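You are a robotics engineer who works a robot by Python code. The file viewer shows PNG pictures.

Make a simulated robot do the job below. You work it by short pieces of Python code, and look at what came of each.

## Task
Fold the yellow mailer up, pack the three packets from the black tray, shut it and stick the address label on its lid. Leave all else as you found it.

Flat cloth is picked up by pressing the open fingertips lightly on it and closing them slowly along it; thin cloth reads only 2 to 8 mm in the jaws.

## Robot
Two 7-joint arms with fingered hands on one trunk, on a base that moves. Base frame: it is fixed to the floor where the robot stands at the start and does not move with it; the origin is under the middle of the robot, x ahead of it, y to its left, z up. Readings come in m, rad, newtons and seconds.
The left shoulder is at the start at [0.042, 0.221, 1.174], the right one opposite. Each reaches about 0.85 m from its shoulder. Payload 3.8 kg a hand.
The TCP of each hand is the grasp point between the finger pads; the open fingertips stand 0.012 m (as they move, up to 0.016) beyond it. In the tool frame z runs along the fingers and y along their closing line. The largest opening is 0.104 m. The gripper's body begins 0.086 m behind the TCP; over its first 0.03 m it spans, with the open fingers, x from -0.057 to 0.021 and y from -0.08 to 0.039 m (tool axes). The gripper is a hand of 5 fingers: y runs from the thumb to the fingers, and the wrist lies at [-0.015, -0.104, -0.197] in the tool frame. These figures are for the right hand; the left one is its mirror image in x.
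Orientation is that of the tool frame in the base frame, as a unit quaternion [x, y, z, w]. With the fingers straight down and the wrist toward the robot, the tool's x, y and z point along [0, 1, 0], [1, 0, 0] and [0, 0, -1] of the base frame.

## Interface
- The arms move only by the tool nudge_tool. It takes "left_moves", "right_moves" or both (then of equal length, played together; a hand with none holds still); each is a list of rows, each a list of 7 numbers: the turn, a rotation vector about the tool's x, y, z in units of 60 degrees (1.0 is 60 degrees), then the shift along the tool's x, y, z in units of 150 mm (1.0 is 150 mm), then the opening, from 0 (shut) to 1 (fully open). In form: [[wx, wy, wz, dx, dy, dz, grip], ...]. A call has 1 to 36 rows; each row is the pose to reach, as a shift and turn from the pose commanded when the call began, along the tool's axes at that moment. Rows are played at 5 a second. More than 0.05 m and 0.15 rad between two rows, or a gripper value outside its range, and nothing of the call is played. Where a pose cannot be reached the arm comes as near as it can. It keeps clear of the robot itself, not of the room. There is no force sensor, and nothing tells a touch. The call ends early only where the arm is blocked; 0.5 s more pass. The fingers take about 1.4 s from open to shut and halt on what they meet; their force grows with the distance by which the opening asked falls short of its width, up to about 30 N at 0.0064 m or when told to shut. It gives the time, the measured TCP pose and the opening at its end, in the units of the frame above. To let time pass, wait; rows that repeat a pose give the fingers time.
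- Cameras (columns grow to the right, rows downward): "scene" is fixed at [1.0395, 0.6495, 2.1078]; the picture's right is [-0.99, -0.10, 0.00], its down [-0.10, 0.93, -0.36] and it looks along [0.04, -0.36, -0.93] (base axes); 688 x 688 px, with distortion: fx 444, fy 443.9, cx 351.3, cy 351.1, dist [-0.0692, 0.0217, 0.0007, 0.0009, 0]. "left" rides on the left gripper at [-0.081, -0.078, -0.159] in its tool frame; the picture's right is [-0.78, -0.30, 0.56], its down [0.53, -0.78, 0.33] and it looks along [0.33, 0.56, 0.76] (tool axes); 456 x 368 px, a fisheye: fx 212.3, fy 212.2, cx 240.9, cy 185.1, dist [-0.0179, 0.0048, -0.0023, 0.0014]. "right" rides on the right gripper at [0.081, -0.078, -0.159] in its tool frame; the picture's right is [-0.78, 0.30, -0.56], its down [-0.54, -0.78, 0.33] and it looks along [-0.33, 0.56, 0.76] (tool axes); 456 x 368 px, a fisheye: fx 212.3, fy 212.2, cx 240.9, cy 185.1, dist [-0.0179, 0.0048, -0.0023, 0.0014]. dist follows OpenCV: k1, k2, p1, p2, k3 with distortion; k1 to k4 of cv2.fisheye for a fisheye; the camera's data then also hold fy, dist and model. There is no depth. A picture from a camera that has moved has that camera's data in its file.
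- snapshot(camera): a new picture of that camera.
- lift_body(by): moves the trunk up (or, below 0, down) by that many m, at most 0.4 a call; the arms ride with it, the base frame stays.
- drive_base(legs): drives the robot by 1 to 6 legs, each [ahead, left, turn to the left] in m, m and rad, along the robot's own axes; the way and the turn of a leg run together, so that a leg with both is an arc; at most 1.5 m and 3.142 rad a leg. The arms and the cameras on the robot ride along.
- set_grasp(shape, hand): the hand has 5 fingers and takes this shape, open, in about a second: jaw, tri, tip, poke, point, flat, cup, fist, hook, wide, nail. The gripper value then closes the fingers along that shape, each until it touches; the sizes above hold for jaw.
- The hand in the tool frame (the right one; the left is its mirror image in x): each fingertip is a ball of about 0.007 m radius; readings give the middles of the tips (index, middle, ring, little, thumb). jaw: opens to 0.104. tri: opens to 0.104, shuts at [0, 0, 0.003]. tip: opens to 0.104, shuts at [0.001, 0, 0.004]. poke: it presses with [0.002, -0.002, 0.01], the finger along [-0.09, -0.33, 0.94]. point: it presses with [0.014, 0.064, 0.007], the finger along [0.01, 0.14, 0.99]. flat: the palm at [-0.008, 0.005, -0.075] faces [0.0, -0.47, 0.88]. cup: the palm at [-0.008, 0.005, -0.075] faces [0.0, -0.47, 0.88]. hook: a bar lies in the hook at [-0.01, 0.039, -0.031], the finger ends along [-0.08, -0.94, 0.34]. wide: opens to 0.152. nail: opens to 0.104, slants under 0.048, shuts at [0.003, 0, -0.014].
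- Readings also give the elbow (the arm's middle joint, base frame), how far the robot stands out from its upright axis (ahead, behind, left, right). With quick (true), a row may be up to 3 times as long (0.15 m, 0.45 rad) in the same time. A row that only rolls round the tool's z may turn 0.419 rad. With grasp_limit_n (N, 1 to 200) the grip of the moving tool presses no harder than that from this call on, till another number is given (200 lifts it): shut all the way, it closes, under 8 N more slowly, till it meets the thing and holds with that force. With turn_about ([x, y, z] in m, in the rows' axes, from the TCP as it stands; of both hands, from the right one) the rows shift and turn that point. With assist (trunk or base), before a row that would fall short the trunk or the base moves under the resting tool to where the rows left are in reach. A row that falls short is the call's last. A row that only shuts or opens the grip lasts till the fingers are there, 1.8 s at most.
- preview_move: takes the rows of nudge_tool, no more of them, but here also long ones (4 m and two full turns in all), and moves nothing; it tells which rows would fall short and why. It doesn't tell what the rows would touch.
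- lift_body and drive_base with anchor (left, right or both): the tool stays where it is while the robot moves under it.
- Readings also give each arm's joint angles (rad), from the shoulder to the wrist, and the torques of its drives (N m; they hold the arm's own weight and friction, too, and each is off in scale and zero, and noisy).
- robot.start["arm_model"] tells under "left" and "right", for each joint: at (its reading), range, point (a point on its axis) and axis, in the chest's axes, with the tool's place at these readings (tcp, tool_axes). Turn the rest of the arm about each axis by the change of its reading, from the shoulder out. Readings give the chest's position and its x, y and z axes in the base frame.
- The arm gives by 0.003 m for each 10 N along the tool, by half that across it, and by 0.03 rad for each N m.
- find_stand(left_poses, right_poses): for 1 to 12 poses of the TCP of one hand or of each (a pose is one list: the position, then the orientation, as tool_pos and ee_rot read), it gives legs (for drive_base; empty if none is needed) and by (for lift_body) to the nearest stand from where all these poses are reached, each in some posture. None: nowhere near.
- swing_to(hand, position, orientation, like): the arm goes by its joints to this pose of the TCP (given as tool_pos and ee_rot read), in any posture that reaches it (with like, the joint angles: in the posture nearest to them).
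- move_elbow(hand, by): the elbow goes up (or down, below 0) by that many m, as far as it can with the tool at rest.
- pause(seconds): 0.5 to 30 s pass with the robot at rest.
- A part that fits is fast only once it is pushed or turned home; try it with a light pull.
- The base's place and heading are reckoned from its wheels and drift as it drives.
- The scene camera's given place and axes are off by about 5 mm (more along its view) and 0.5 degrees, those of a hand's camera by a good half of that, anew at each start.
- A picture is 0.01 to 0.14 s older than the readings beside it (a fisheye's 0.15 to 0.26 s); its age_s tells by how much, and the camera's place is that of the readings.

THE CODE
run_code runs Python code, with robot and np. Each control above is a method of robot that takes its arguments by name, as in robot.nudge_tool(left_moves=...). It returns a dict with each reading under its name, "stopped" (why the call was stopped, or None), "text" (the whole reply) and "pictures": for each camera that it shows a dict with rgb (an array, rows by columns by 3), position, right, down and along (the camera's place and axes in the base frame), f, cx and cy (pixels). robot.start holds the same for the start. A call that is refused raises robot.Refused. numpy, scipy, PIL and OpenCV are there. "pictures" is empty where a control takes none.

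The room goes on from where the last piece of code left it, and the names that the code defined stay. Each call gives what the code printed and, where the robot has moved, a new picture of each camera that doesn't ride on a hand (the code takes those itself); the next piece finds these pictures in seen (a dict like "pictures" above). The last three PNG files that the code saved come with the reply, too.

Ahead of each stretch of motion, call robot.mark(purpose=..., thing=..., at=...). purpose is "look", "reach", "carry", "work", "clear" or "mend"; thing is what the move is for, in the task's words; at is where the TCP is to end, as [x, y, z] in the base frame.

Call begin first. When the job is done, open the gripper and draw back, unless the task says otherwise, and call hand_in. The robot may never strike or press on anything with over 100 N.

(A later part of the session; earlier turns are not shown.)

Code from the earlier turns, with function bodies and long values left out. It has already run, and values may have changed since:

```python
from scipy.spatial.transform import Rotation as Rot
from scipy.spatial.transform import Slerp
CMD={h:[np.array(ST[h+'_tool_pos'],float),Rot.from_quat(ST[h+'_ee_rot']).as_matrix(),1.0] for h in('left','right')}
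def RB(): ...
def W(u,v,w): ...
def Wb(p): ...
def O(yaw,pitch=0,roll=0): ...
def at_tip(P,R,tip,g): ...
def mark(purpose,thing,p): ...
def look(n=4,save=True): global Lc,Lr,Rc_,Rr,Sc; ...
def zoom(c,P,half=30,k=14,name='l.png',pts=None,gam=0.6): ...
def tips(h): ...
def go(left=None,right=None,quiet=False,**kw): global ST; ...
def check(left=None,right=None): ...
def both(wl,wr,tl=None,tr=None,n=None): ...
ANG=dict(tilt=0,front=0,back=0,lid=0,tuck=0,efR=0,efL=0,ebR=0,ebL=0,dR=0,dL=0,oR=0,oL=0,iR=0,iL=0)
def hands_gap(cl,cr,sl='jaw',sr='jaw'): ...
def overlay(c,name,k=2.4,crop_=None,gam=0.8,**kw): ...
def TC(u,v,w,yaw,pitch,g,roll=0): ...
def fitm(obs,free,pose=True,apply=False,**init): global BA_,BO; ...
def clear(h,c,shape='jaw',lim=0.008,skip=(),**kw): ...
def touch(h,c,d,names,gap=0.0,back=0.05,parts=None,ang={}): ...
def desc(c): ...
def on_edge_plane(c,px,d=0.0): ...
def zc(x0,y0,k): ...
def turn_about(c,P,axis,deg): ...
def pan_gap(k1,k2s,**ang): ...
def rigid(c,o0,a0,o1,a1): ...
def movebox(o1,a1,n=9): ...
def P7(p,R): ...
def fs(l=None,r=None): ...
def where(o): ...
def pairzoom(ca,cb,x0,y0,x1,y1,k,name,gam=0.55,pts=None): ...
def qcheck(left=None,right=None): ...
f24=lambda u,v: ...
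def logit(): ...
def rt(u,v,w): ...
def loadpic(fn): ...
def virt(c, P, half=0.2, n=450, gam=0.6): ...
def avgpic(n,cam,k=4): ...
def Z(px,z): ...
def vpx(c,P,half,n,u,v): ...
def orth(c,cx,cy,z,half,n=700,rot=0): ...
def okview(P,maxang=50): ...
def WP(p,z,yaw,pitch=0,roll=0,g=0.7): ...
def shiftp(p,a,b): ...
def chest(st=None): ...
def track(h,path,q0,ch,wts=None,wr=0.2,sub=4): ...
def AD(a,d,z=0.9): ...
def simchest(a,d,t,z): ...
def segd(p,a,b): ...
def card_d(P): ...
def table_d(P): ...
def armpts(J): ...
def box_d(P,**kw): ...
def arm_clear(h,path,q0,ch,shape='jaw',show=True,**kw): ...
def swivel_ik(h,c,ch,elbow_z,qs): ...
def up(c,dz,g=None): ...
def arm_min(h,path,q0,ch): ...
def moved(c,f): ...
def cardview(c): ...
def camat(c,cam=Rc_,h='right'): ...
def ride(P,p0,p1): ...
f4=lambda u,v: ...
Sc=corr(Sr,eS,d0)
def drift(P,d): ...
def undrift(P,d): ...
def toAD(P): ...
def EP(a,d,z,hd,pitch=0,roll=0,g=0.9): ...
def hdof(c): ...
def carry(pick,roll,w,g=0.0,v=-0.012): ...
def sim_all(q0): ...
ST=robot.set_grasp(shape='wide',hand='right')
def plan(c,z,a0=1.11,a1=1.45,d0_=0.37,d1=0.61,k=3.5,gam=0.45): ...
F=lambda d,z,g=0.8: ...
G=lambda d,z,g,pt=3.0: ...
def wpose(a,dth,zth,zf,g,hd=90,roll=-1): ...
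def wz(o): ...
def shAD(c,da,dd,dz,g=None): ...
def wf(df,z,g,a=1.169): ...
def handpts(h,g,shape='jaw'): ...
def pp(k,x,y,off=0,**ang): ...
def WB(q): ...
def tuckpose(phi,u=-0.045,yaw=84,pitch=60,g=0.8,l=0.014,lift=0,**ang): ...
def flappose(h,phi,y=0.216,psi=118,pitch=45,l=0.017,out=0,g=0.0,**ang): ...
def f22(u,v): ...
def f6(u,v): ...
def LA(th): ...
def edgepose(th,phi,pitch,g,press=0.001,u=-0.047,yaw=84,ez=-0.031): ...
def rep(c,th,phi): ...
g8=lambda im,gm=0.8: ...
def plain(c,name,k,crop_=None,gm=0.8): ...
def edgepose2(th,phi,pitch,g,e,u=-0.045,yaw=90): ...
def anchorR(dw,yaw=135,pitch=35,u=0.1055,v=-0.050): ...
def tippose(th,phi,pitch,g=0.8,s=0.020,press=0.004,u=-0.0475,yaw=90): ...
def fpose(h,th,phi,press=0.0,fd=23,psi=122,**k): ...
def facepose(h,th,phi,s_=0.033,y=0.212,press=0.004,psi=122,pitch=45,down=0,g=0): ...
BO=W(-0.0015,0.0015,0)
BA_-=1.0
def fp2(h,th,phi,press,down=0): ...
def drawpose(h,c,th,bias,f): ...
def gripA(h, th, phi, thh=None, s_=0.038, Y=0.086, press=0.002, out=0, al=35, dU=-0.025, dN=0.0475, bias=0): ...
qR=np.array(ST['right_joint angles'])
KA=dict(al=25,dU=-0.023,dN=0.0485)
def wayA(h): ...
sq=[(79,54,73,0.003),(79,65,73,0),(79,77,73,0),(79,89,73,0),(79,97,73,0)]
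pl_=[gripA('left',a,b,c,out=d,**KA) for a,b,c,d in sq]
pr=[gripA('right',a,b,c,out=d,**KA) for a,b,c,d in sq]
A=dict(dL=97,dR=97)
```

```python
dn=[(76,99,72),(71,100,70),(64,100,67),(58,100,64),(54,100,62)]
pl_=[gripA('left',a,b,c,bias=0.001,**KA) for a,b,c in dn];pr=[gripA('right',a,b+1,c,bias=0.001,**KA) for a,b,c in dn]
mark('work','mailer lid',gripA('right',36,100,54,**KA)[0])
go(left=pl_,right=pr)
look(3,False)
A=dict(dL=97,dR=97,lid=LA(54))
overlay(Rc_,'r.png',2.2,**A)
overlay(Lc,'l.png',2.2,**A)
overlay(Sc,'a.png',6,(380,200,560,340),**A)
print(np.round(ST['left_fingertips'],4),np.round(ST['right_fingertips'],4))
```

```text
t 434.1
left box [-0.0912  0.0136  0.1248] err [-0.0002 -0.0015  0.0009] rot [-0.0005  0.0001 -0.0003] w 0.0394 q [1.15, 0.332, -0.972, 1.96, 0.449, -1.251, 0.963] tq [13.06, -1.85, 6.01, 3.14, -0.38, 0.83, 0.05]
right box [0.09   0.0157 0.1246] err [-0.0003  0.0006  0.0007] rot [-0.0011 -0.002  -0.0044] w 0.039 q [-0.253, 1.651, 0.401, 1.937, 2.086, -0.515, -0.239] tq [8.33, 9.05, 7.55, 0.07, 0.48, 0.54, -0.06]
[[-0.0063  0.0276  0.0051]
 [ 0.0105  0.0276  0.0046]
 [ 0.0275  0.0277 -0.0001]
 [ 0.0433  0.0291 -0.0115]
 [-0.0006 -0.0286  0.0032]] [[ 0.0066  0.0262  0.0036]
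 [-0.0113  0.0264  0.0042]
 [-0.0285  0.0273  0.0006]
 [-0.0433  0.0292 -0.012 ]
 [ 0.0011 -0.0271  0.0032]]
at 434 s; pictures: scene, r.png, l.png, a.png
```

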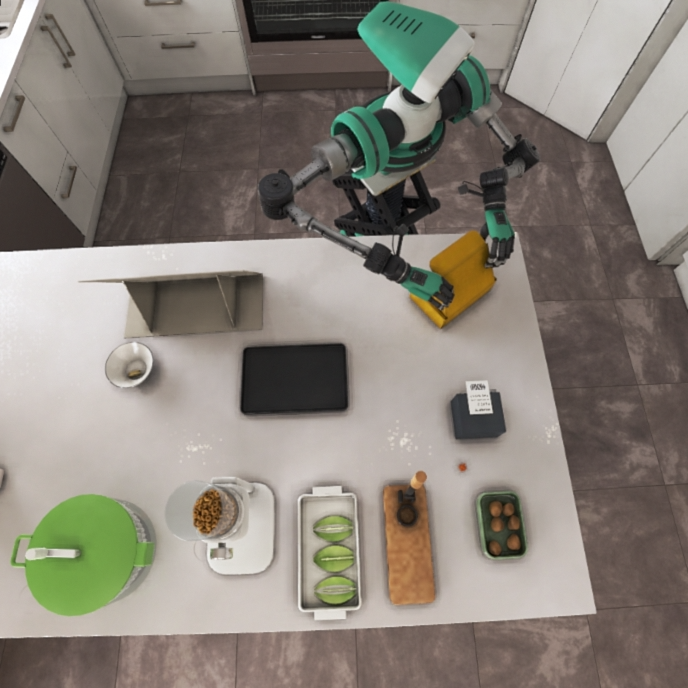

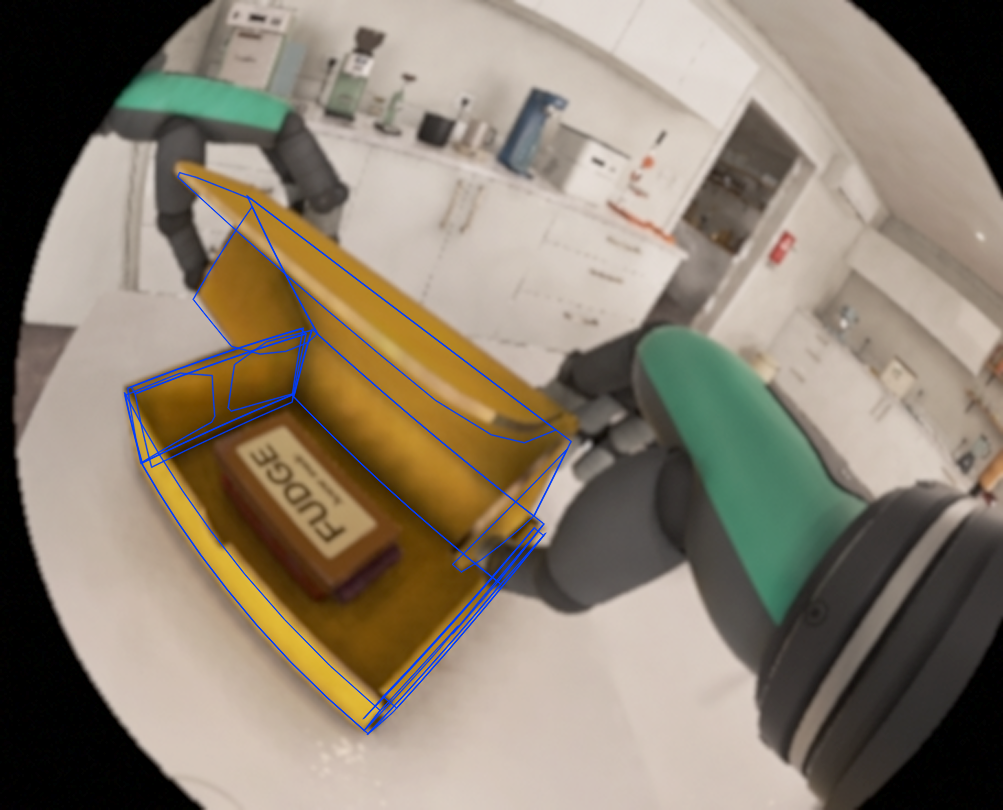

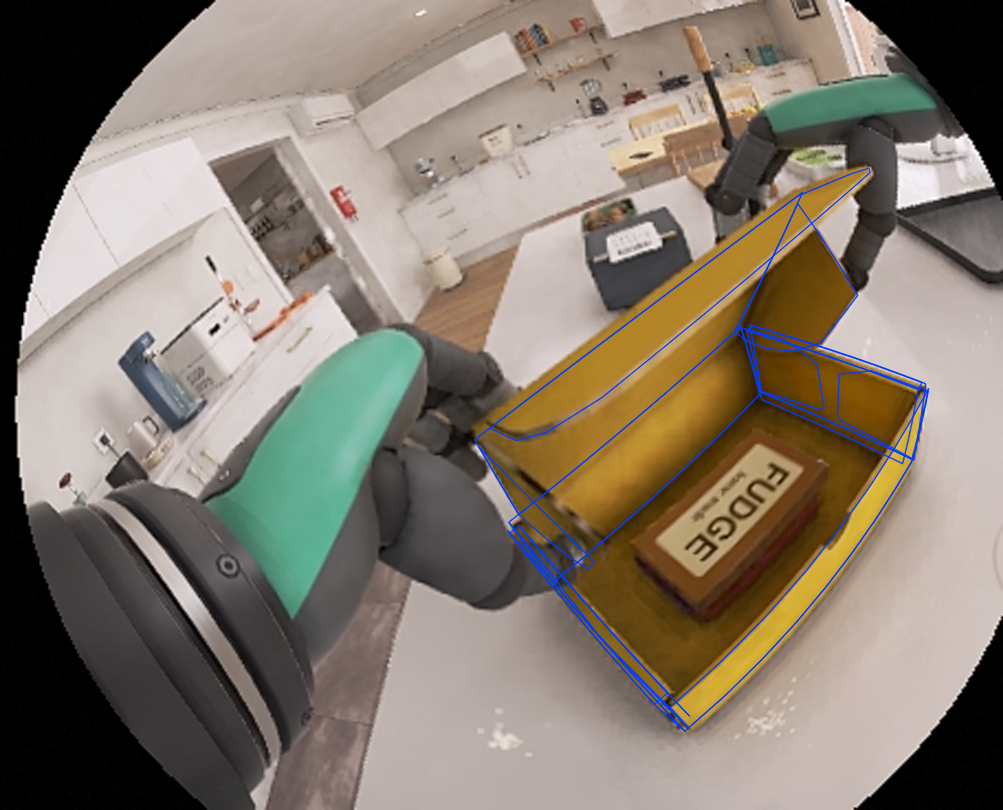

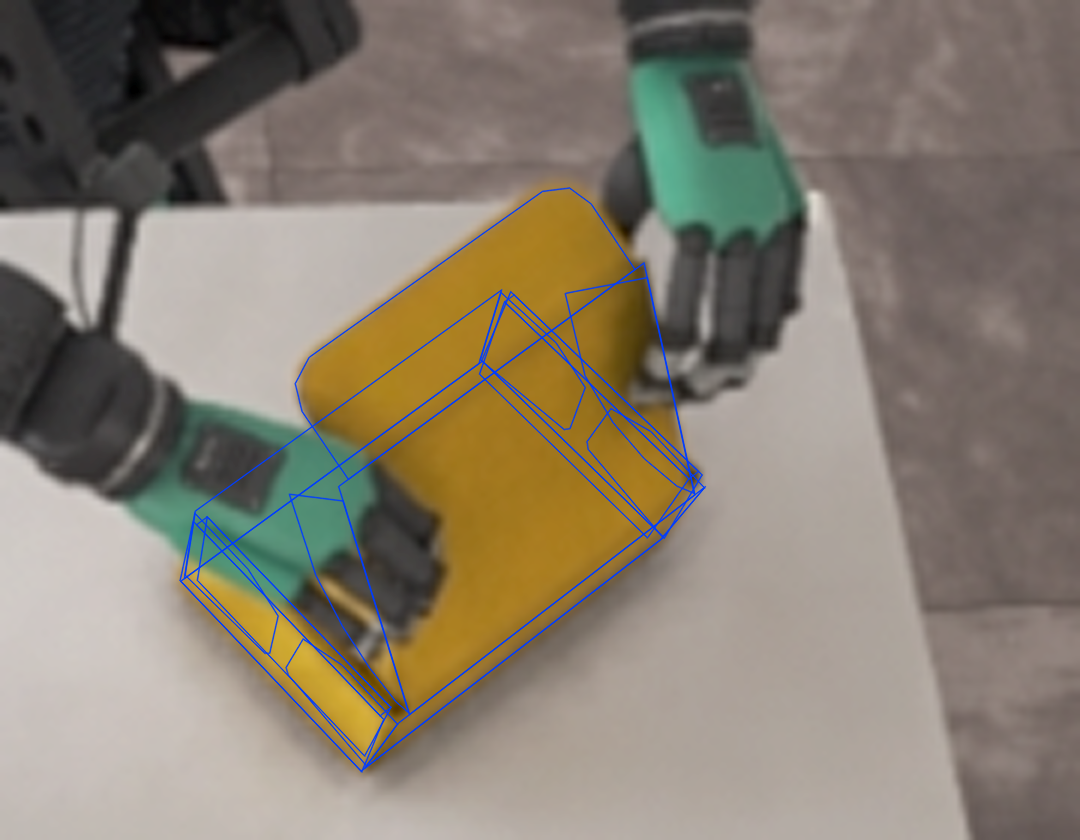

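```python
dn=[(51,99,61),(45,98,58),(40,97,55),(37,96,54)]
pl_=[gripA('left',a,b,c,bias=0.001,**KA) for a,b,c in dn];pr=[gripA('right',a,b+1,c,bias=0.001,**KA) for a,b,c in dn]
go(left=pl_,right=pr)
look(3,False)
ANG.update(dL=90,dR=90,lid=LA(37))
overlay(Rc_,'r.png',2.2)
overlay(Lc,'l.png',2.2)
overlay(Sc,'a.png',6,(380,200,560,340))
```

```text
t 435.4
left box [-0.0932  0.0022  0.1022] err [ 0.0005 -0.0009  0.001 ] rot [ 0.003  -0.0007 -0.0049] w 0.0396 q [1.061, 0.396, -1.052, 2.065, 0.225, -1.164, 1.021] tq [11.03, -0.76, 5.82, 3.98, -0.59, 0.5, 0.07]
right box [0.0937 0.0029 0.1006] err [ 0.0007 -0.0002 -0.0006] rot [ 0.0029  0.0008 -0.0027] w 0.0368 q [-0.185, 1.36, 0.356, 2.028, 1.841, -0.52, -0.29] tq [7.24, 8.33, 6.38, 1.58, 0.32, 0.49, -0.07]
at 435 s; pictures: scene, r.png, l.png, a.png
```

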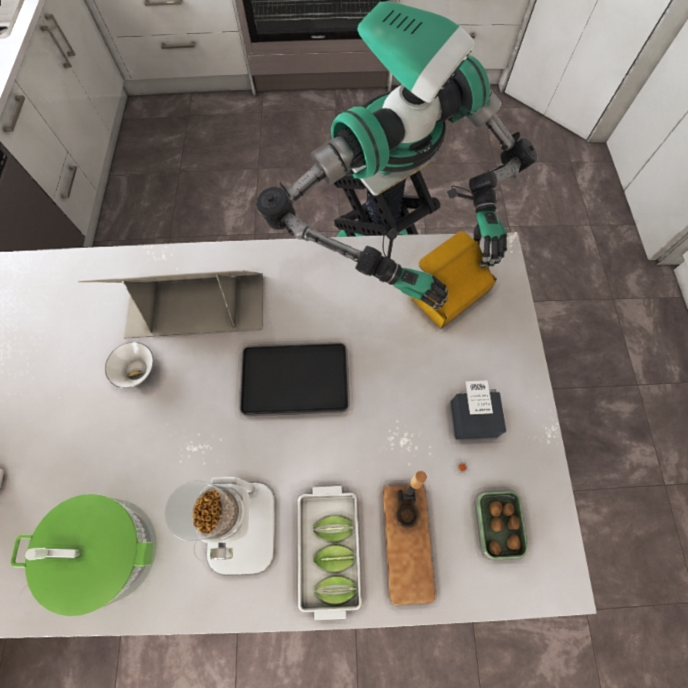

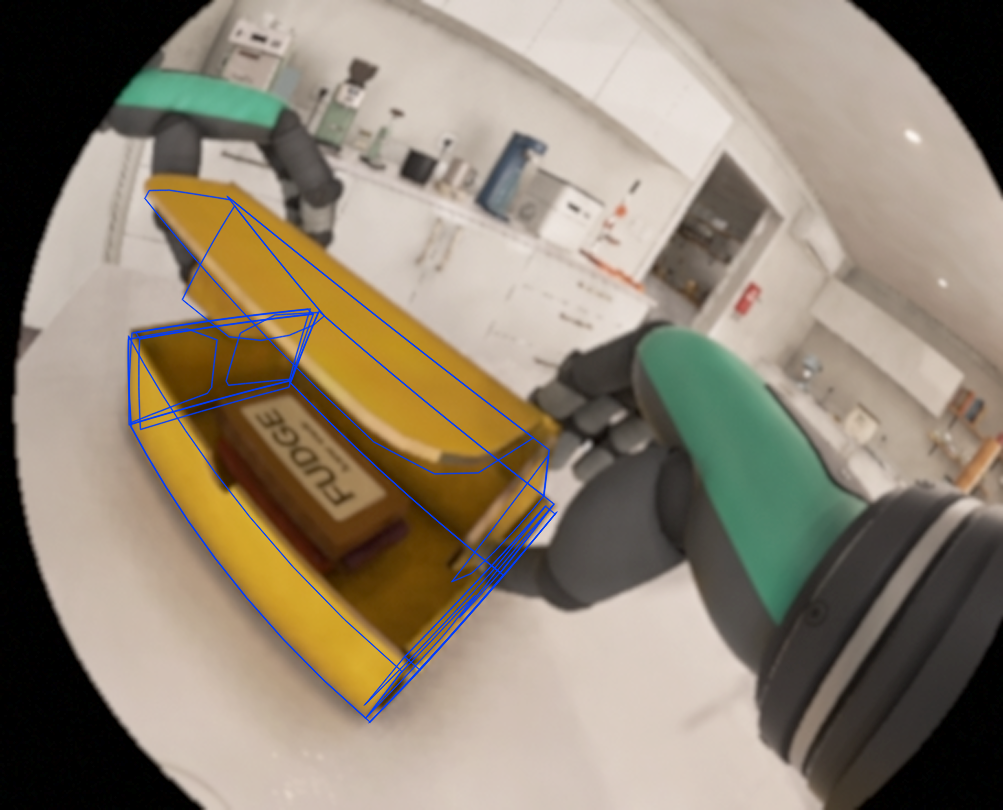

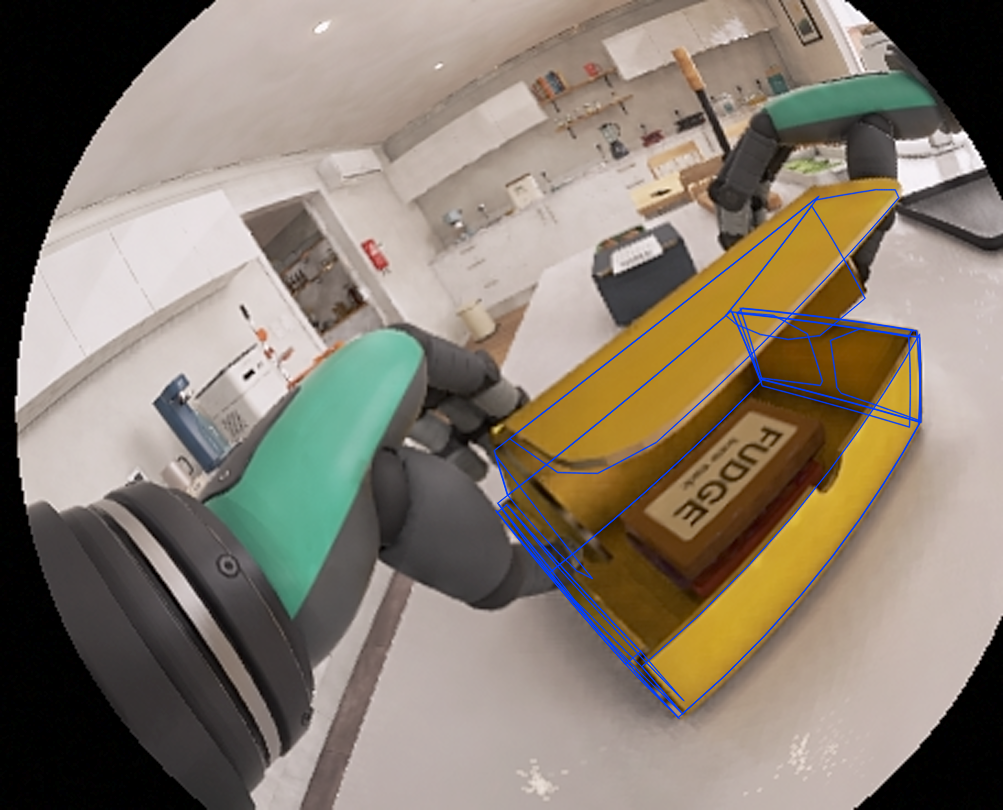

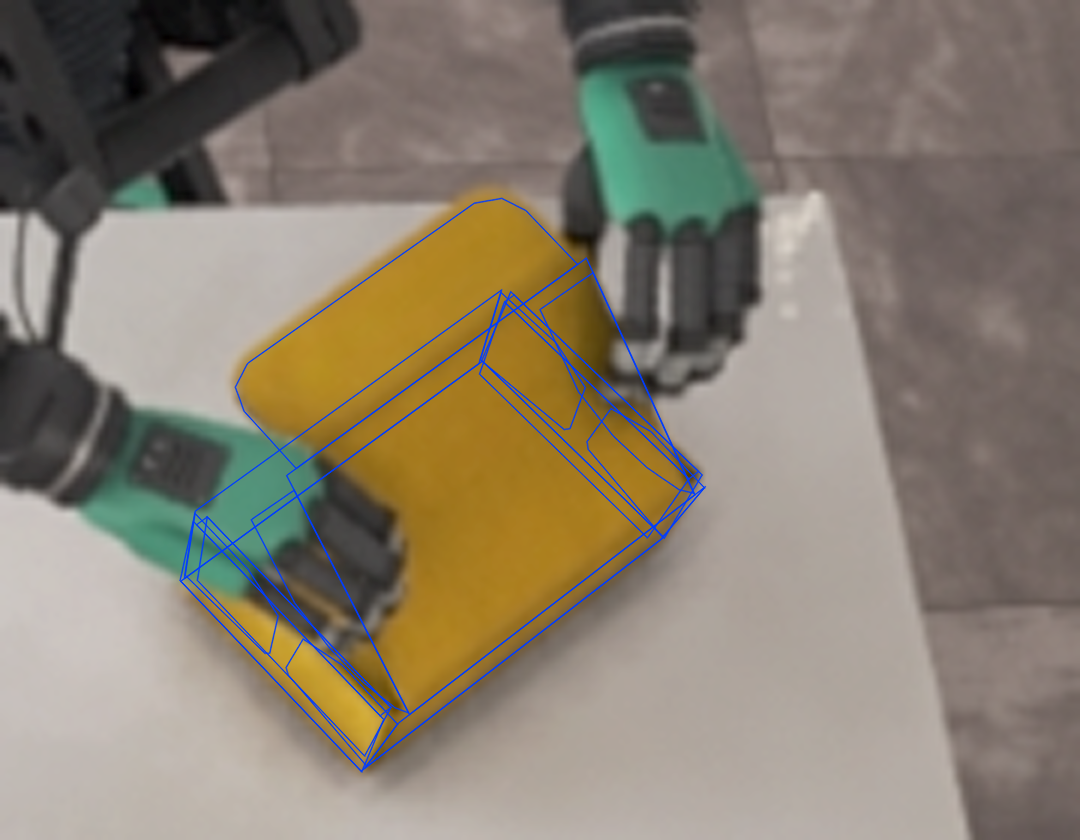

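```python
ANG.update(lid=LA(39),tuck=32)
def tuckT(th,phi,pitch=24,g=0.38,s_=0.036,press=0.002,u=0.0,yaw=82,out=0):
    o=0.007+0.052*g;P=pp('tuck',u,0.265+s_,-(0.0085-press+out),lid=LA(th),tuck=phi)
    return at_tip(WB(P),O(yaw,pitch),np.array([0,-o-0.0015,0.003]),g)
def backR(gap,u=0.022,w=0.049,yaw=168,pitch=25):
    c=TC(u,0.10,w,yaw,pitch,0);return touch('right',c,(0,-1,0),['back','lid'],gap=gap,back=0.0)
hovL=tuckT(46,32,out=0.008);hovR=backR(0.005)
cl,cr=CMD['left'],CMD['right']
def shB(c,du,dv,dw,g=None): return [c[0]+RB()@np.array([du,dv,dw]),c[1],c[2] if g is None else g]
Rs=Slerp([0,1],Rot.from_matrix([cl[1],hovL[1]]))
wl=[shB(cl,-0.012,0,0.001),[W(-0.125,-0.008,0.14),Rs(0.15).as_matrix(),0.4],[W(-0.105,-0.025,0.195),Rs(0.45).as_matrix(),0.4],[W(-0.05,-0.033,0.208),Rs(0.8).as_matrix(),0.38],hovL]
Rs=Slerp([0,1],Rot.from_matrix([cr[1],hovR[1]]))
wr=[shB(cr,0.012,0,0.001),[W(0.125,0.04,0.108),Rs(0.3).as_matrix(),0.15],[W(0.09,0.092,0.085),Rs(0.7).as_matrix(),0.0],[W(0.045,0.10,0.06),Rs(0.92).as_matrix(),0],hovR]
pl_,pr=both(wl,wr)
for a,b in zip(pl_,pr): print(desc(a),clear('left',a,lim=0.008,lid=LA(43)),desc(b),clear('right',b,lim=0.008,lid=LA(43)))
fut=[(42,45),(40,70),(36,103),(22,100)]
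fl=[tuckT(*x) for x in fut]
for x,c in zip(fut,fl): print(desc(c),clear('left',c,lim=0.012,lid=LA(x[0]),tuck=x[1]),hands_gap(c,hovR))
qL=np.array(ST['left_joint angles']);qR=np.array(ST['right_joint angles'])
o=arm_clear('left',pl_+fl,qL,chest());o=arm_clear('right',pr,qR,chest());print(np.round([x[0] for x in o],2)[::2])
print(check(left=pl_+fl,right=pr))
```

```text
(array([-0.1091,  0.0016,  0.1039]), 'yaw 61 pitch 31 g 0.38') ['index-lid(out) -6', 'middle-lid(out) 3', 'index-dL(in) -4', 'middle-dL(out) 3'] (array([0.1083, 0.0067, 0.1028]), 'yaw 121 pitch 31 g 0.26') ['index-lid(out) -4', 'middle-lid(out) 3', 'index-dR(in) -1', 'middle-dR(out) 3']
(array([-0.1229, -0.0066,  0.1283]), 'yaw 63 pitch 31 g 0.40') [] (array([0.12  , 0.0244, 0.1061]), 'yaw 127 pitch 31 g 0.21') ['index-lid(out) 7', 'index-dR(out) 7']
(array([-0.1227, -0.0101,  0.1571]), 'yaw 66 pitch 29 g 0.40') [] (array([0.125 , 0.0396, 0.108 ]), 'yaw 133 pitch 31 g 0.15') []
(array([-0.113 , -0.0183,  0.1837]), 'yaw 69 pitch 28 g 0.40') [] (array([0.1198, 0.0541, 0.1047]), 'yaw 140 pitch 30 g 0.09') []
(array([-0.094 , -0.0294,  0.2005]), 'yaw 73 pitch 27 g 0.40') [] (array([0.1069, 0.0732, 0.0962]), 'yaw 146 pitch 29 g 0.03') []
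(array([-0.0654, -0.0326,  0.2069]), 'yaw 76 pitch 26 g 0.38') [] (array([0.091 , 0.091 , 0.0857]), 'yaw 153 pitch 28 g 0.00') []
(array([-0.036 , -0.0325,  0.2073]), 'yaw 79 pitch 25 g 0.38') [] (array([0.0673, 0.0996, 0.072 ]), 'yaw 159 pitch 27 g 0.00') []
(array([-0.0074, -0.0284,  0.2015]), 'yaw 81 pitch 24 g 0.38') [] (array([0.0357, 0.0986, 0.0554]), 'yaw 166 pitch 25 g 0.00') []
(array([ 0.0034, -0.0257,  0.1977]), 'yaw 82 pitch 24 g 0.38') [] (array([0.022 , 0.0947, 0.049 ]), 'yaw 168 pitch 25 g 0.00') ['index-back(out) 5', 'thumb-back(out) 6', 'index-lid(out) 5', 'thumb-lid(out) 6']
(array([ 0.0034, -0.0373,  0.1728]), 'yaw 82 pitch 24 g 0.38') ['thumb-tuck(out) -1'] index-palm 85
(array([ 0.0034, -0.0389,  0.1522]), 'yaw 82 pitch 24 g 0.38') ['index-lid(out) 9', 'middle-lid(out) 10', 'index-tuck(out) 9', 'middle-tuck(out) 11', 'thumb-tuck(out) -1'] index-palm 80
(array([ 0.0034, -0.0306,  0.1262]), 'yaw 82 pitch 24 g 0.38') ['index-lid(out) 2', 'middle-lid(out) 3', 'ring-lid(out) 7', 'thumb-tuck(out) -2'] index-palm 70
(array([ 0.0034, -0.0403,  0.0942]), 'yaw 82 pitch 24 g 0.38') ['thumb-front(in) 10', 'index-lid(out) -6', 'little-lid(out) 12', 'middle-lid(out) -6', 'ring-lid(out) -1', 'thumb-tuck(out) -2'] middle-palm 80
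{'arm-table': '129 elbow@12', 'arm-card': '460 wrist@12', 'hand-card': '405 cam@12', 'arm-box': '87 wrist@12', 'hand-box': '-9 index@12'} Jmargin 0.18 J2@8 err 0.0000 elbow end [ 0.62 -0.13  1.04] q [ 1.33 -0.14 -1.33  1.66  0.11 -1.74  1.3 ]
{'arm-table': '69 elbow@4', 'arm-card': '106 elbow@2', 'hand-card': '259 cuff@1', 'arm-box': '58 fore@8', 'hand-box': '2 index@0'} Jmargin 0.53 J6@8 err 0.0000 elbow end [1.09 0.13 1.03] q [ 1.17  0.65 -0.6   0.99  1.9  -1.48 -1.28]
[[-0.12  1.36  0.3   1.96  1.96 -0.57 -0.43]
 [ 0.61  1.2  -0.25  1.62  2.08 -0.93 -0.77]
 [ 0.94  0.95 -0.42  1.32  1.99 -1.23 -0.97]
 [ 1.15  0.73 -0.54  1.02  1.93 -1.43 -1.19]
 [ 1.17  0.65 -0.6   0.99  1.9  -1.48 -1.28]]
True
at 435 s; pictures: scene
```

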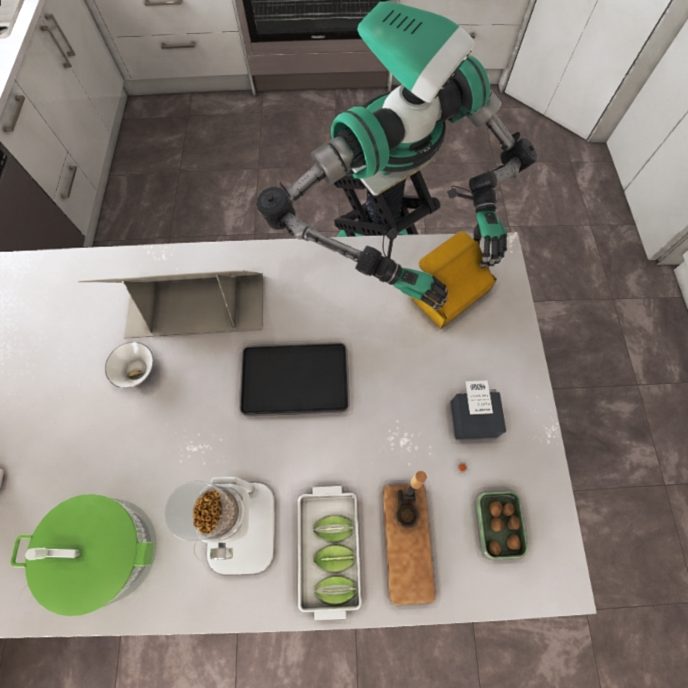

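```python
mark('reach','mailer tuck flap',hovL[0])
go(left=pl_[:3],right=pr[:3])
look(3,False)
overlay(Rc_,'r.png',2.2)
overlay(Lc,'l.png',2.2)
overlay(Sc,'a.png',6,(380,200,560,340))
```

```text
t 437.1
left box [-0.1222 -0.0095  0.1586] err [0.0005 0.0006 0.0015] rot [-0.0019  0.0009 -0.0014] w 0.0401 q [1.185, 0.387, -0.974, 2.149, 0.342, -1.419, 1.014] tq [11.75, -0.38, 6.36, 3.43, -0.72, 0.81, 0.02]
right box [0.1252 0.0417 0.1073] err [ 0.0002  0.002  -0.0007] rot [-0.0012 -0.0001  0.0016] w 0.0245 q [0.62, 1.225, -0.274, 1.628, 2.107, -0.915, -0.777] tq [10.82, 8.92, 8.0, 2.43, 0.75, 0.75, -0.01]
at 438 s; pictures: scene, r.png, l.png, a.png
```

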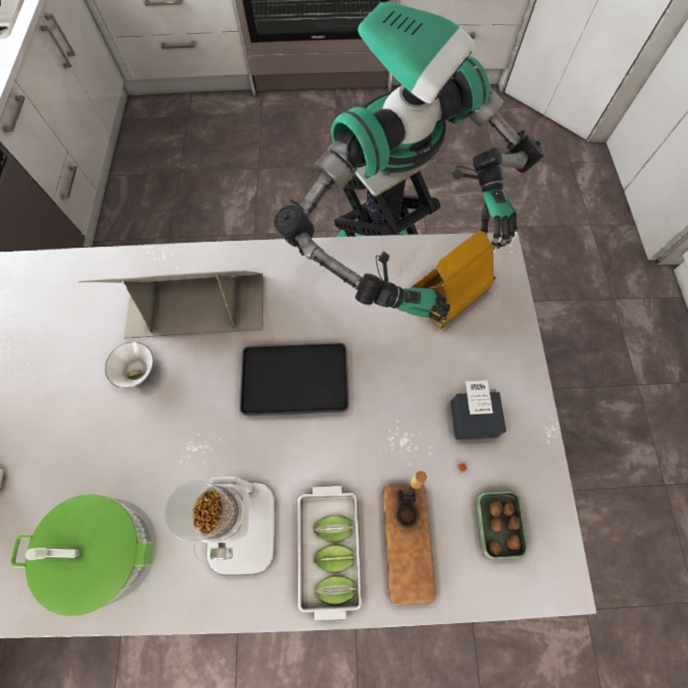

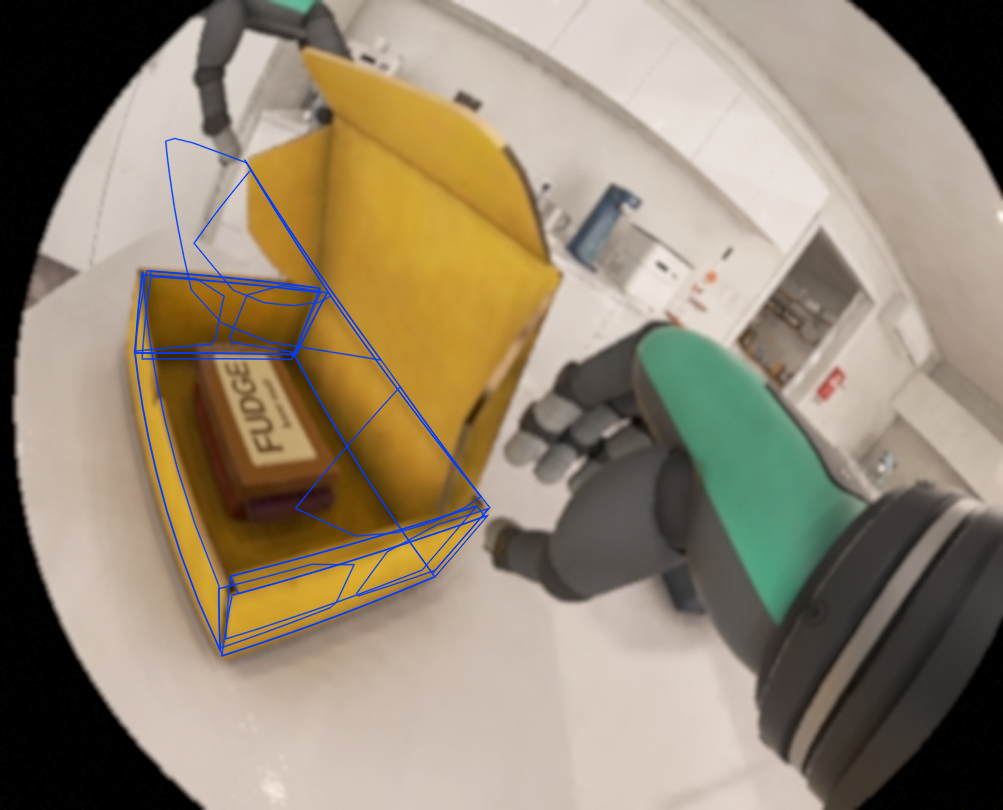

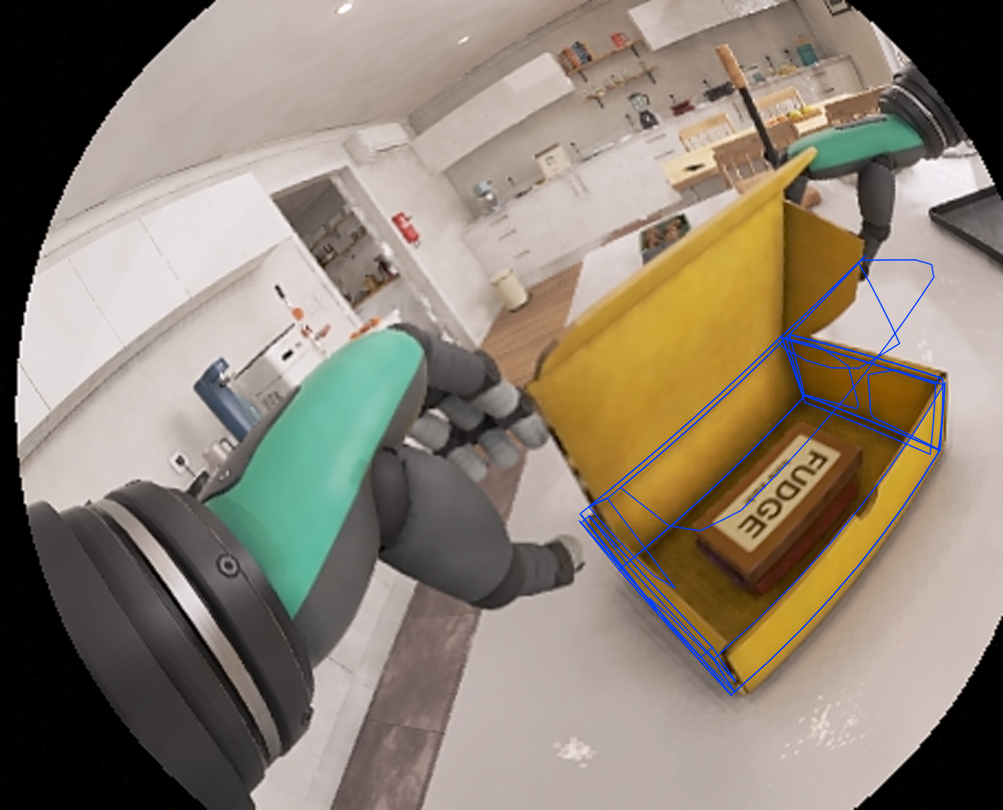

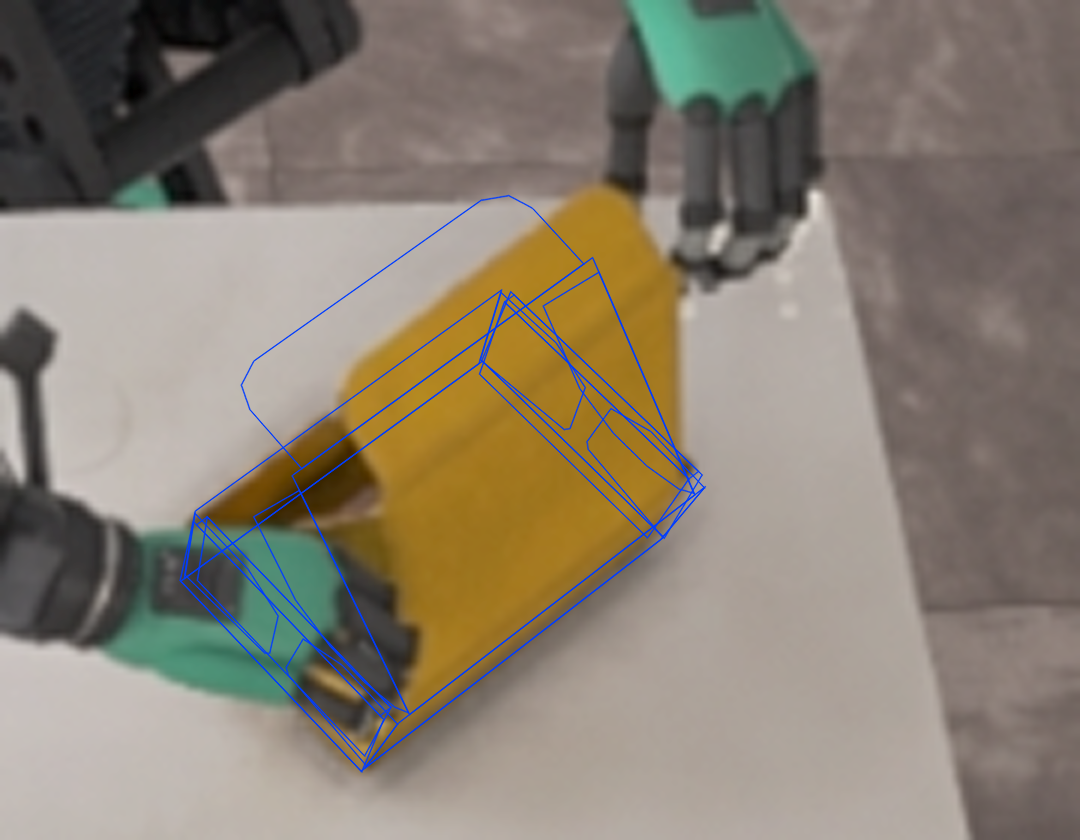

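```python
obs=[(Lc,'dR',(0.151,0.24),f22(864,241)),(Lc,'dR',(0.151,0.192),f22(854,301)),(Lc,'lid',(-0.098,0.265),f22(527,386)),(Lc,'lid',(0.098,0.265),f22(784,194)),(Lc,'base',(-0.108,-0.069),f22(745,693)),(Lc,'front',(0.1055,-0.133),f22(946,372)),(Lc,'base',(0.108,-0.069),f22(946,442)),
(Rc_,'dL',(-0.151,0.24),f22(247,161)),(Rc_,'dL',(-0.151,0.192),f22(248,225)),(Rc_,'lid',(0.098,0.265),f22(562,272)),(Rc_,'lid',(-0.098,0.265),f22(333,115)),(Rc_,'base',(0.108,-0.069),f22(222,655)),(Rc_,'front',(-0.1055,-0.133),f22(138,268)),(Rc_,'base',(-0.108,-0.069),f22(130,347)),
(Sc,'tuck',(0.087,0.314),f6(343,385)),(Sc,'tuck',(-0.087,0.314),f6(616,186)),(Sc,'base',(0.108,0.068),f6(366,772))]
r=fitm(obs,['lid','dL','dR','tuck','front','back'],apply=True,dL=80,dR=80,lid=32);ANG.update(r);th0=180-ANG['back']-ANG['lid'];print(th0,toAD(BO),BA_)
zoom(Rc_,WB([-0.10,0.05,0.068]),32,15,'a.png',None,0.7)
zoom(Lc,WB([0.10,0.05,0.068]),32,15,'b.png',None,0.7)
zoom(Rc_,WB([0.10,0.04,0.075]),45,11,'c.png',None,0.7)
```

```text
du,dv mm, turn [ 2.3 -3.   1.2] {'lid': np.float64(21.9), 'dL': np.float64(72.9), 'dR': np.float64(71.5), 'tuck': np.float64(31.6), 'front': np.float64(88.3), 'back': np.float64(89.9)} res [0.5 1.1 2.1 2.1 2.2 2.8 2.8 1.4 1.  5.2 1.6 3.7 2.7 4.1 1.6 0.4 1.3]
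68.16767684909247 [0.7996 0.2247 0.9   ] 44.46507769207898
a.png origin 103 98 k 15
b.png origin 331 122 k 15
c.png origin 158 182 k 11
at 438 s; pictures: a.png, b.png, c.png
```

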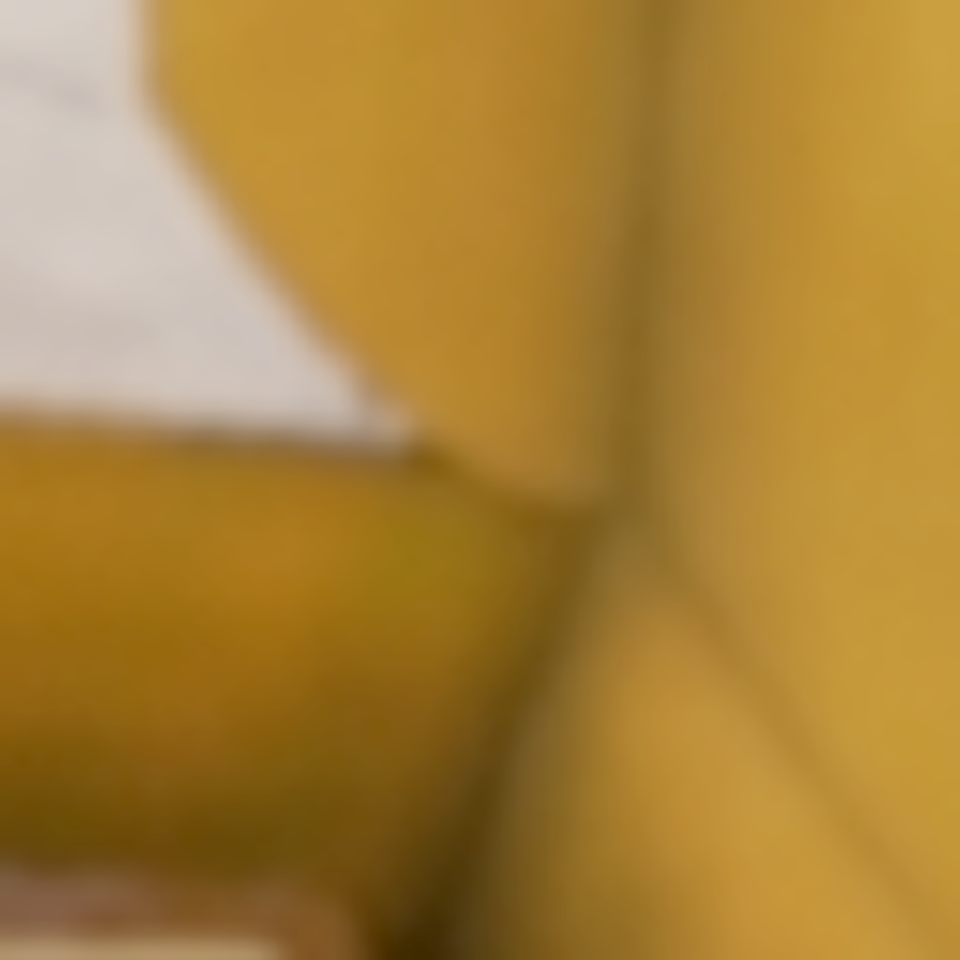

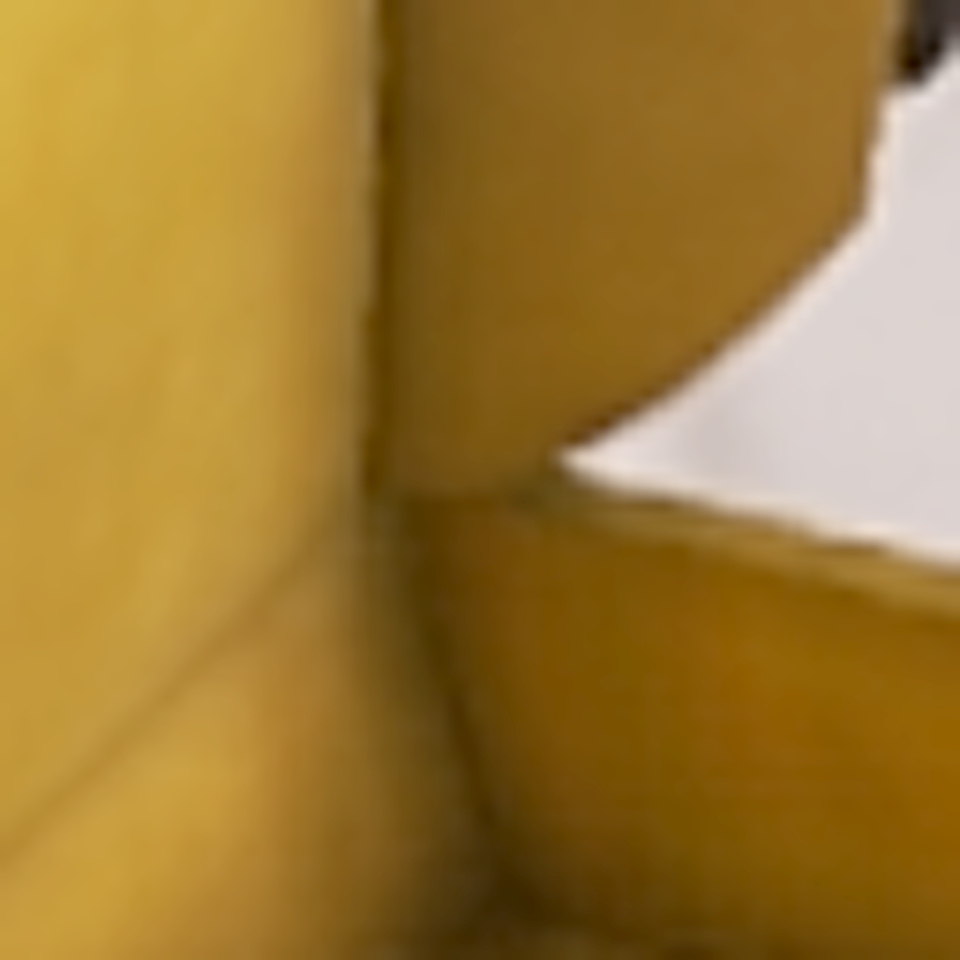

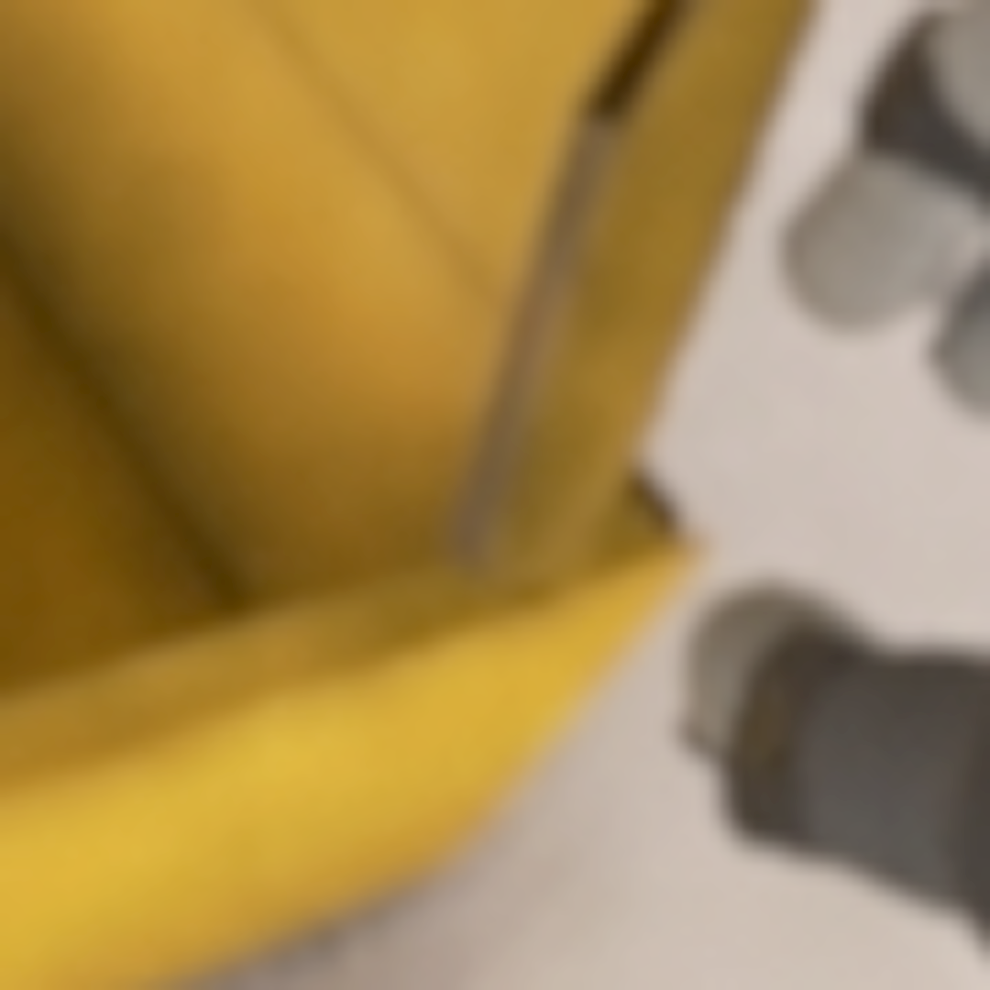

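```python
ANG.update(back=87.0,lid=26.0);th0=67
from scipy.optimize import brentq
Hv=pp('lid',0,0.131)[1:]
def geo(th,ph):
    t,a=np.radians(th),np.radians(th-ph);C=Hv+0.134*np.array([-np.cos(t),np.sin(t)]);d=np.array([-np.cos(a),np.sin(a)]);n=np.array([np.sin(a),np.cos(a)]);return C,d,n
def Mt(ph): return 0.2*np.radians(np.minimum(ph,77)-32)+0.09*np.radians(np.maximum(ph-77,0))
def Mr(th,c): return 0.2*np.radians(70-np.maximum(th,39))+0.09*np.radians(np.maximum(39-th,0))-0.019*np.cos(np.radians(th))+c*np.clip((67.5-th)/3,0,1)
def simtuck(plan_,mu,c,s0=0.044):
    pl=np.array(plan_,float);tt=np.linspace(0,len(pl)-1,120);out=[];s=s0
    for t in tt[1:]:
        th,ph=[np.interp(t,range(len(pl)),pl[:,i]) for i in(0,1)];C,d,n=geo(th,ph);P=C+s0*d+0.008*n
        def ik(s):
            L=np.hypot(s,0.008);b=np.arctan2(0.008,s);r=np.linalg.norm(P-Hv);cp=np.clip((r*r-0.134**2-L*L)/(2*0.134*L),-1,1);p_=np.arccos(cp)
            a=np.arctan2(P[1]-Hv[1],-(P[0]-Hv[0]));return np.degrees(a+np.arctan2(L*np.sin(p_),0.134+L*np.cos(p_))),np.degrees(p_+b)
        for k in range(200):
            a,b=ik(s);N=max(Mt(b),1e-4)/s;ft=(N*(s+0.134*np.cos(np.radians(b)))-Mr(a,c))/(0.134*np.sin(np.radians(b)))
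            if abs(ft)<=mu*N: break
            s-=0.0001*np.sign(ft)
        out.append((a,b,s*1000,N))
    return np.array(out)
plan_=[(67,33),(60,40),(52,45),(44,49),(38,55),(34,66),(32,80),(31,93),(30,104)]
for mu in(0.3,0.45,0.8):
    for c in(0.02,0.07,0.15):
        o=simtuck(plan_,mu,c);print(mu,c,'end',np.round(o[-1],1),'s range',np.round([o[:,2].min(),o[:,2].max()],1),'min th',round(o[:,0].min(),1))
```

```text
0.3 0.02 end [ 17.1 108.1  12.3  16.7] s range [ 2.4 43.9] min th 12.2
0.3 0.07 end [ 17.6 106.9  13.8  14.8] s range [ 2.4 44.6] min th 12.2
0.3 0.15 end [ 60.9 116.8 114.4   1.9] s range [ 44.4 114.4] min th 31.5
0.45 0.02 end [ 15.3 115.1   7.3  29.7] s range [ 3.6 43.9] min th 12.3
0.45 0.07 end [ 30.2 104.1  44.5   4.5] s range [44.1 44.5] min th 30.2
0.45 0.15 end [ 30.9 104.3  46.2   4.3] s range [44.3 46.2] min th 30.9
0.8 0.02 end [ 29.9 104.   43.7   4.6] s range [43.7 43.9] min th 29.9
0.8 0.07 end [ 30.1 104.   44.3   4.5] s range [44.1 44.3] min th 30.1
0.8 0.15 end [ 30.7 104.2  45.6   4.4] s range [44.3 45.6] min th 30.7
at 438 s; pictures: none, as the robot has not moved
```

```python
hovL=tuckT(67,32,pitch=34,s_=0.047,out=0.009,yaw=72,u=-0.002);hovR=backR(0.004)
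cl,cr=CMD['left'],CMD['right']
Rs=Slerp([0,1],Rot.from_matrix([cl[1],hovL[1]]))
wl=[[W(-0.140,-0.005,0.185),Rs(0.15).as_matrix(),0.4],[W(-0.128,0.005,0.243),Rs(0.4).as_matrix(),0.4],[W(-0.07,0.018,0.266),Rs(0.75).as_matrix(),0.38],hovL]
Rs=Slerp([0,1],Rot.from_matrix([cr[1],hovR[1]]))
wr=[[W(0.125,0.085,0.098),Rs(0.35).as_matrix(),0.03],[W(0.085,0.108,0.078),Rs(0.7).as_matrix(),0.0],[W(0.04,0.102,0.057),Rs(0.92).as_matrix(),0],hovR]
pl_,pr=both(wl,wr,n=9)
for a,b in zip(pl_,pr): print(desc(a),clear('left',a,lim=0.01),desc(b),clear('right',b,lim=0.008))
fl=[tuckT(a,b,pitch=p,s_=0.047,yaw=72,u=-0.002) for a,b,p in[(60,40,33),(44,49,31),(34,66,29),(30,104,28)]]
qL=np.array(ST['left_joint angles']);qR=np.array(ST['right_joint angles'])
o=arm_clear('left',pl_+fl,qL,chest());print(np.round([x[0] for x in o],2)[8:]);o=arm_clear('right',pr,qR,chest())
print([hands_gap(c,hovR) for c in fl]);print(check(left=pl_+fl,right=pr))
```

```text
(array([-0.135 , -0.005 ,  0.1702]), 'yaw 65 pitch 30 g 0.40') [] (array([0.1275, 0.0515, 0.1067]), 'yaw 135 pitch 30 g 0.12') []
(array([-0.1391, -0.0042,  0.199 ]), 'yaw 66 pitch 30 g 0.40') [] (array([0.1304, 0.0702, 0.1031]), 'yaw 140 pitch 30 g 0.07') []
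(array([-0.1337,  0.0004,  0.228 ]), 'yaw 67 pitch 31 g 0.40') [] (array([0.126 , 0.0839, 0.0985]), 'yaw 144 pitch 29 g 0.03') []
(array([-0.1189,  0.009 ,  0.2513]), 'yaw 68 pitch 32 g 0.40') [] (array([0.114 , 0.0936, 0.0926]), 'yaw 149 pitch 28 g 0.02') []
(array([-0.092 ,  0.0152,  0.2626]), 'yaw 69 pitch 32 g 0.39') [] (array([0.0981, 0.1025, 0.0849]), 'yaw 154 pitch 28 g 0.00') []
(array([-0.0626,  0.0184,  0.2658]), 'yaw 70 pitch 33 g 0.38') [] (array([0.0802, 0.1091, 0.0755]), 'yaw 158 pitch 27 g 0.00') []
(array([-0.0331,  0.0174,  0.2616]), 'yaw 71 pitch 33 g 0.38') [] (array([0.0547, 0.107 , 0.0638]), 'yaw 163 pitch 26 g 0.00') []
(array([-0.0055,  0.013 ,  0.2513]), 'yaw 72 pitch 34 g 0.38') [] (array([0.0307, 0.097 , 0.0528]), 'yaw 167 pitch 25 g 0.00') []
(array([0.0047, 0.0105, 0.2457]), 'yaw 72 pitch 34 g 0.38') ['thumb-tuck(out) 9'] (array([0.022 , 0.0908, 0.049 ]), 'yaw 168 pitch 25 g 0.00') ['index-back(out) 4', 'thumb-back(out) 5', 'index-lid(out) 4', 'palm-lid(out) 7', 'thumb-lid(out) 5', 'palm-dR(out) 7']
{'arm-table': '132 elbow@12', 'arm-card': '480 wrist@12', 'hand-card': '419 cam@12', 'arm-box': '126 wrist@12', 'hand-box': '-8 ring@10'} Jmargin 0.28 J2@8 err 0.0000 elbow end [ 0.6  -0.14  1.04] q [ 1.34 -0.07 -1.34  1.77  0.1  -1.62  1.25]
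[[ 1.56 -0.12 -1.12  1.62  0.21 -1.58  1.07]
 [ 1.51 -0.12 -1.16  1.7   0.19 -1.64  1.12]
 [ 1.44 -0.12 -1.24  1.8   0.15 -1.71  1.19]
 [ 1.38 -0.1  -1.3   1.82  0.12 -1.71  1.24]
 [ 1.34 -0.07 -1.34  1.77  0.1  -1.62  1.25]]
{'arm-table': '67 elbow@8', 'arm-card': '109 elbow@0', 'hand-card': '273 cuff@0', 'arm-box': '42 fore@8', 'hand-box': '5 index@8'} Jmargin 0.51 J6@7 err 0.0000 elbow end [1.1  0.13 1.03] q [ 1.16  0.67 -0.6   1.02  1.92 -1.49 -1.28]
['middle-palm 99', 'middle-palm 97', 'middle-palm 96', 'middle-palm 75']
True
at 438 s; pictures: scene
```

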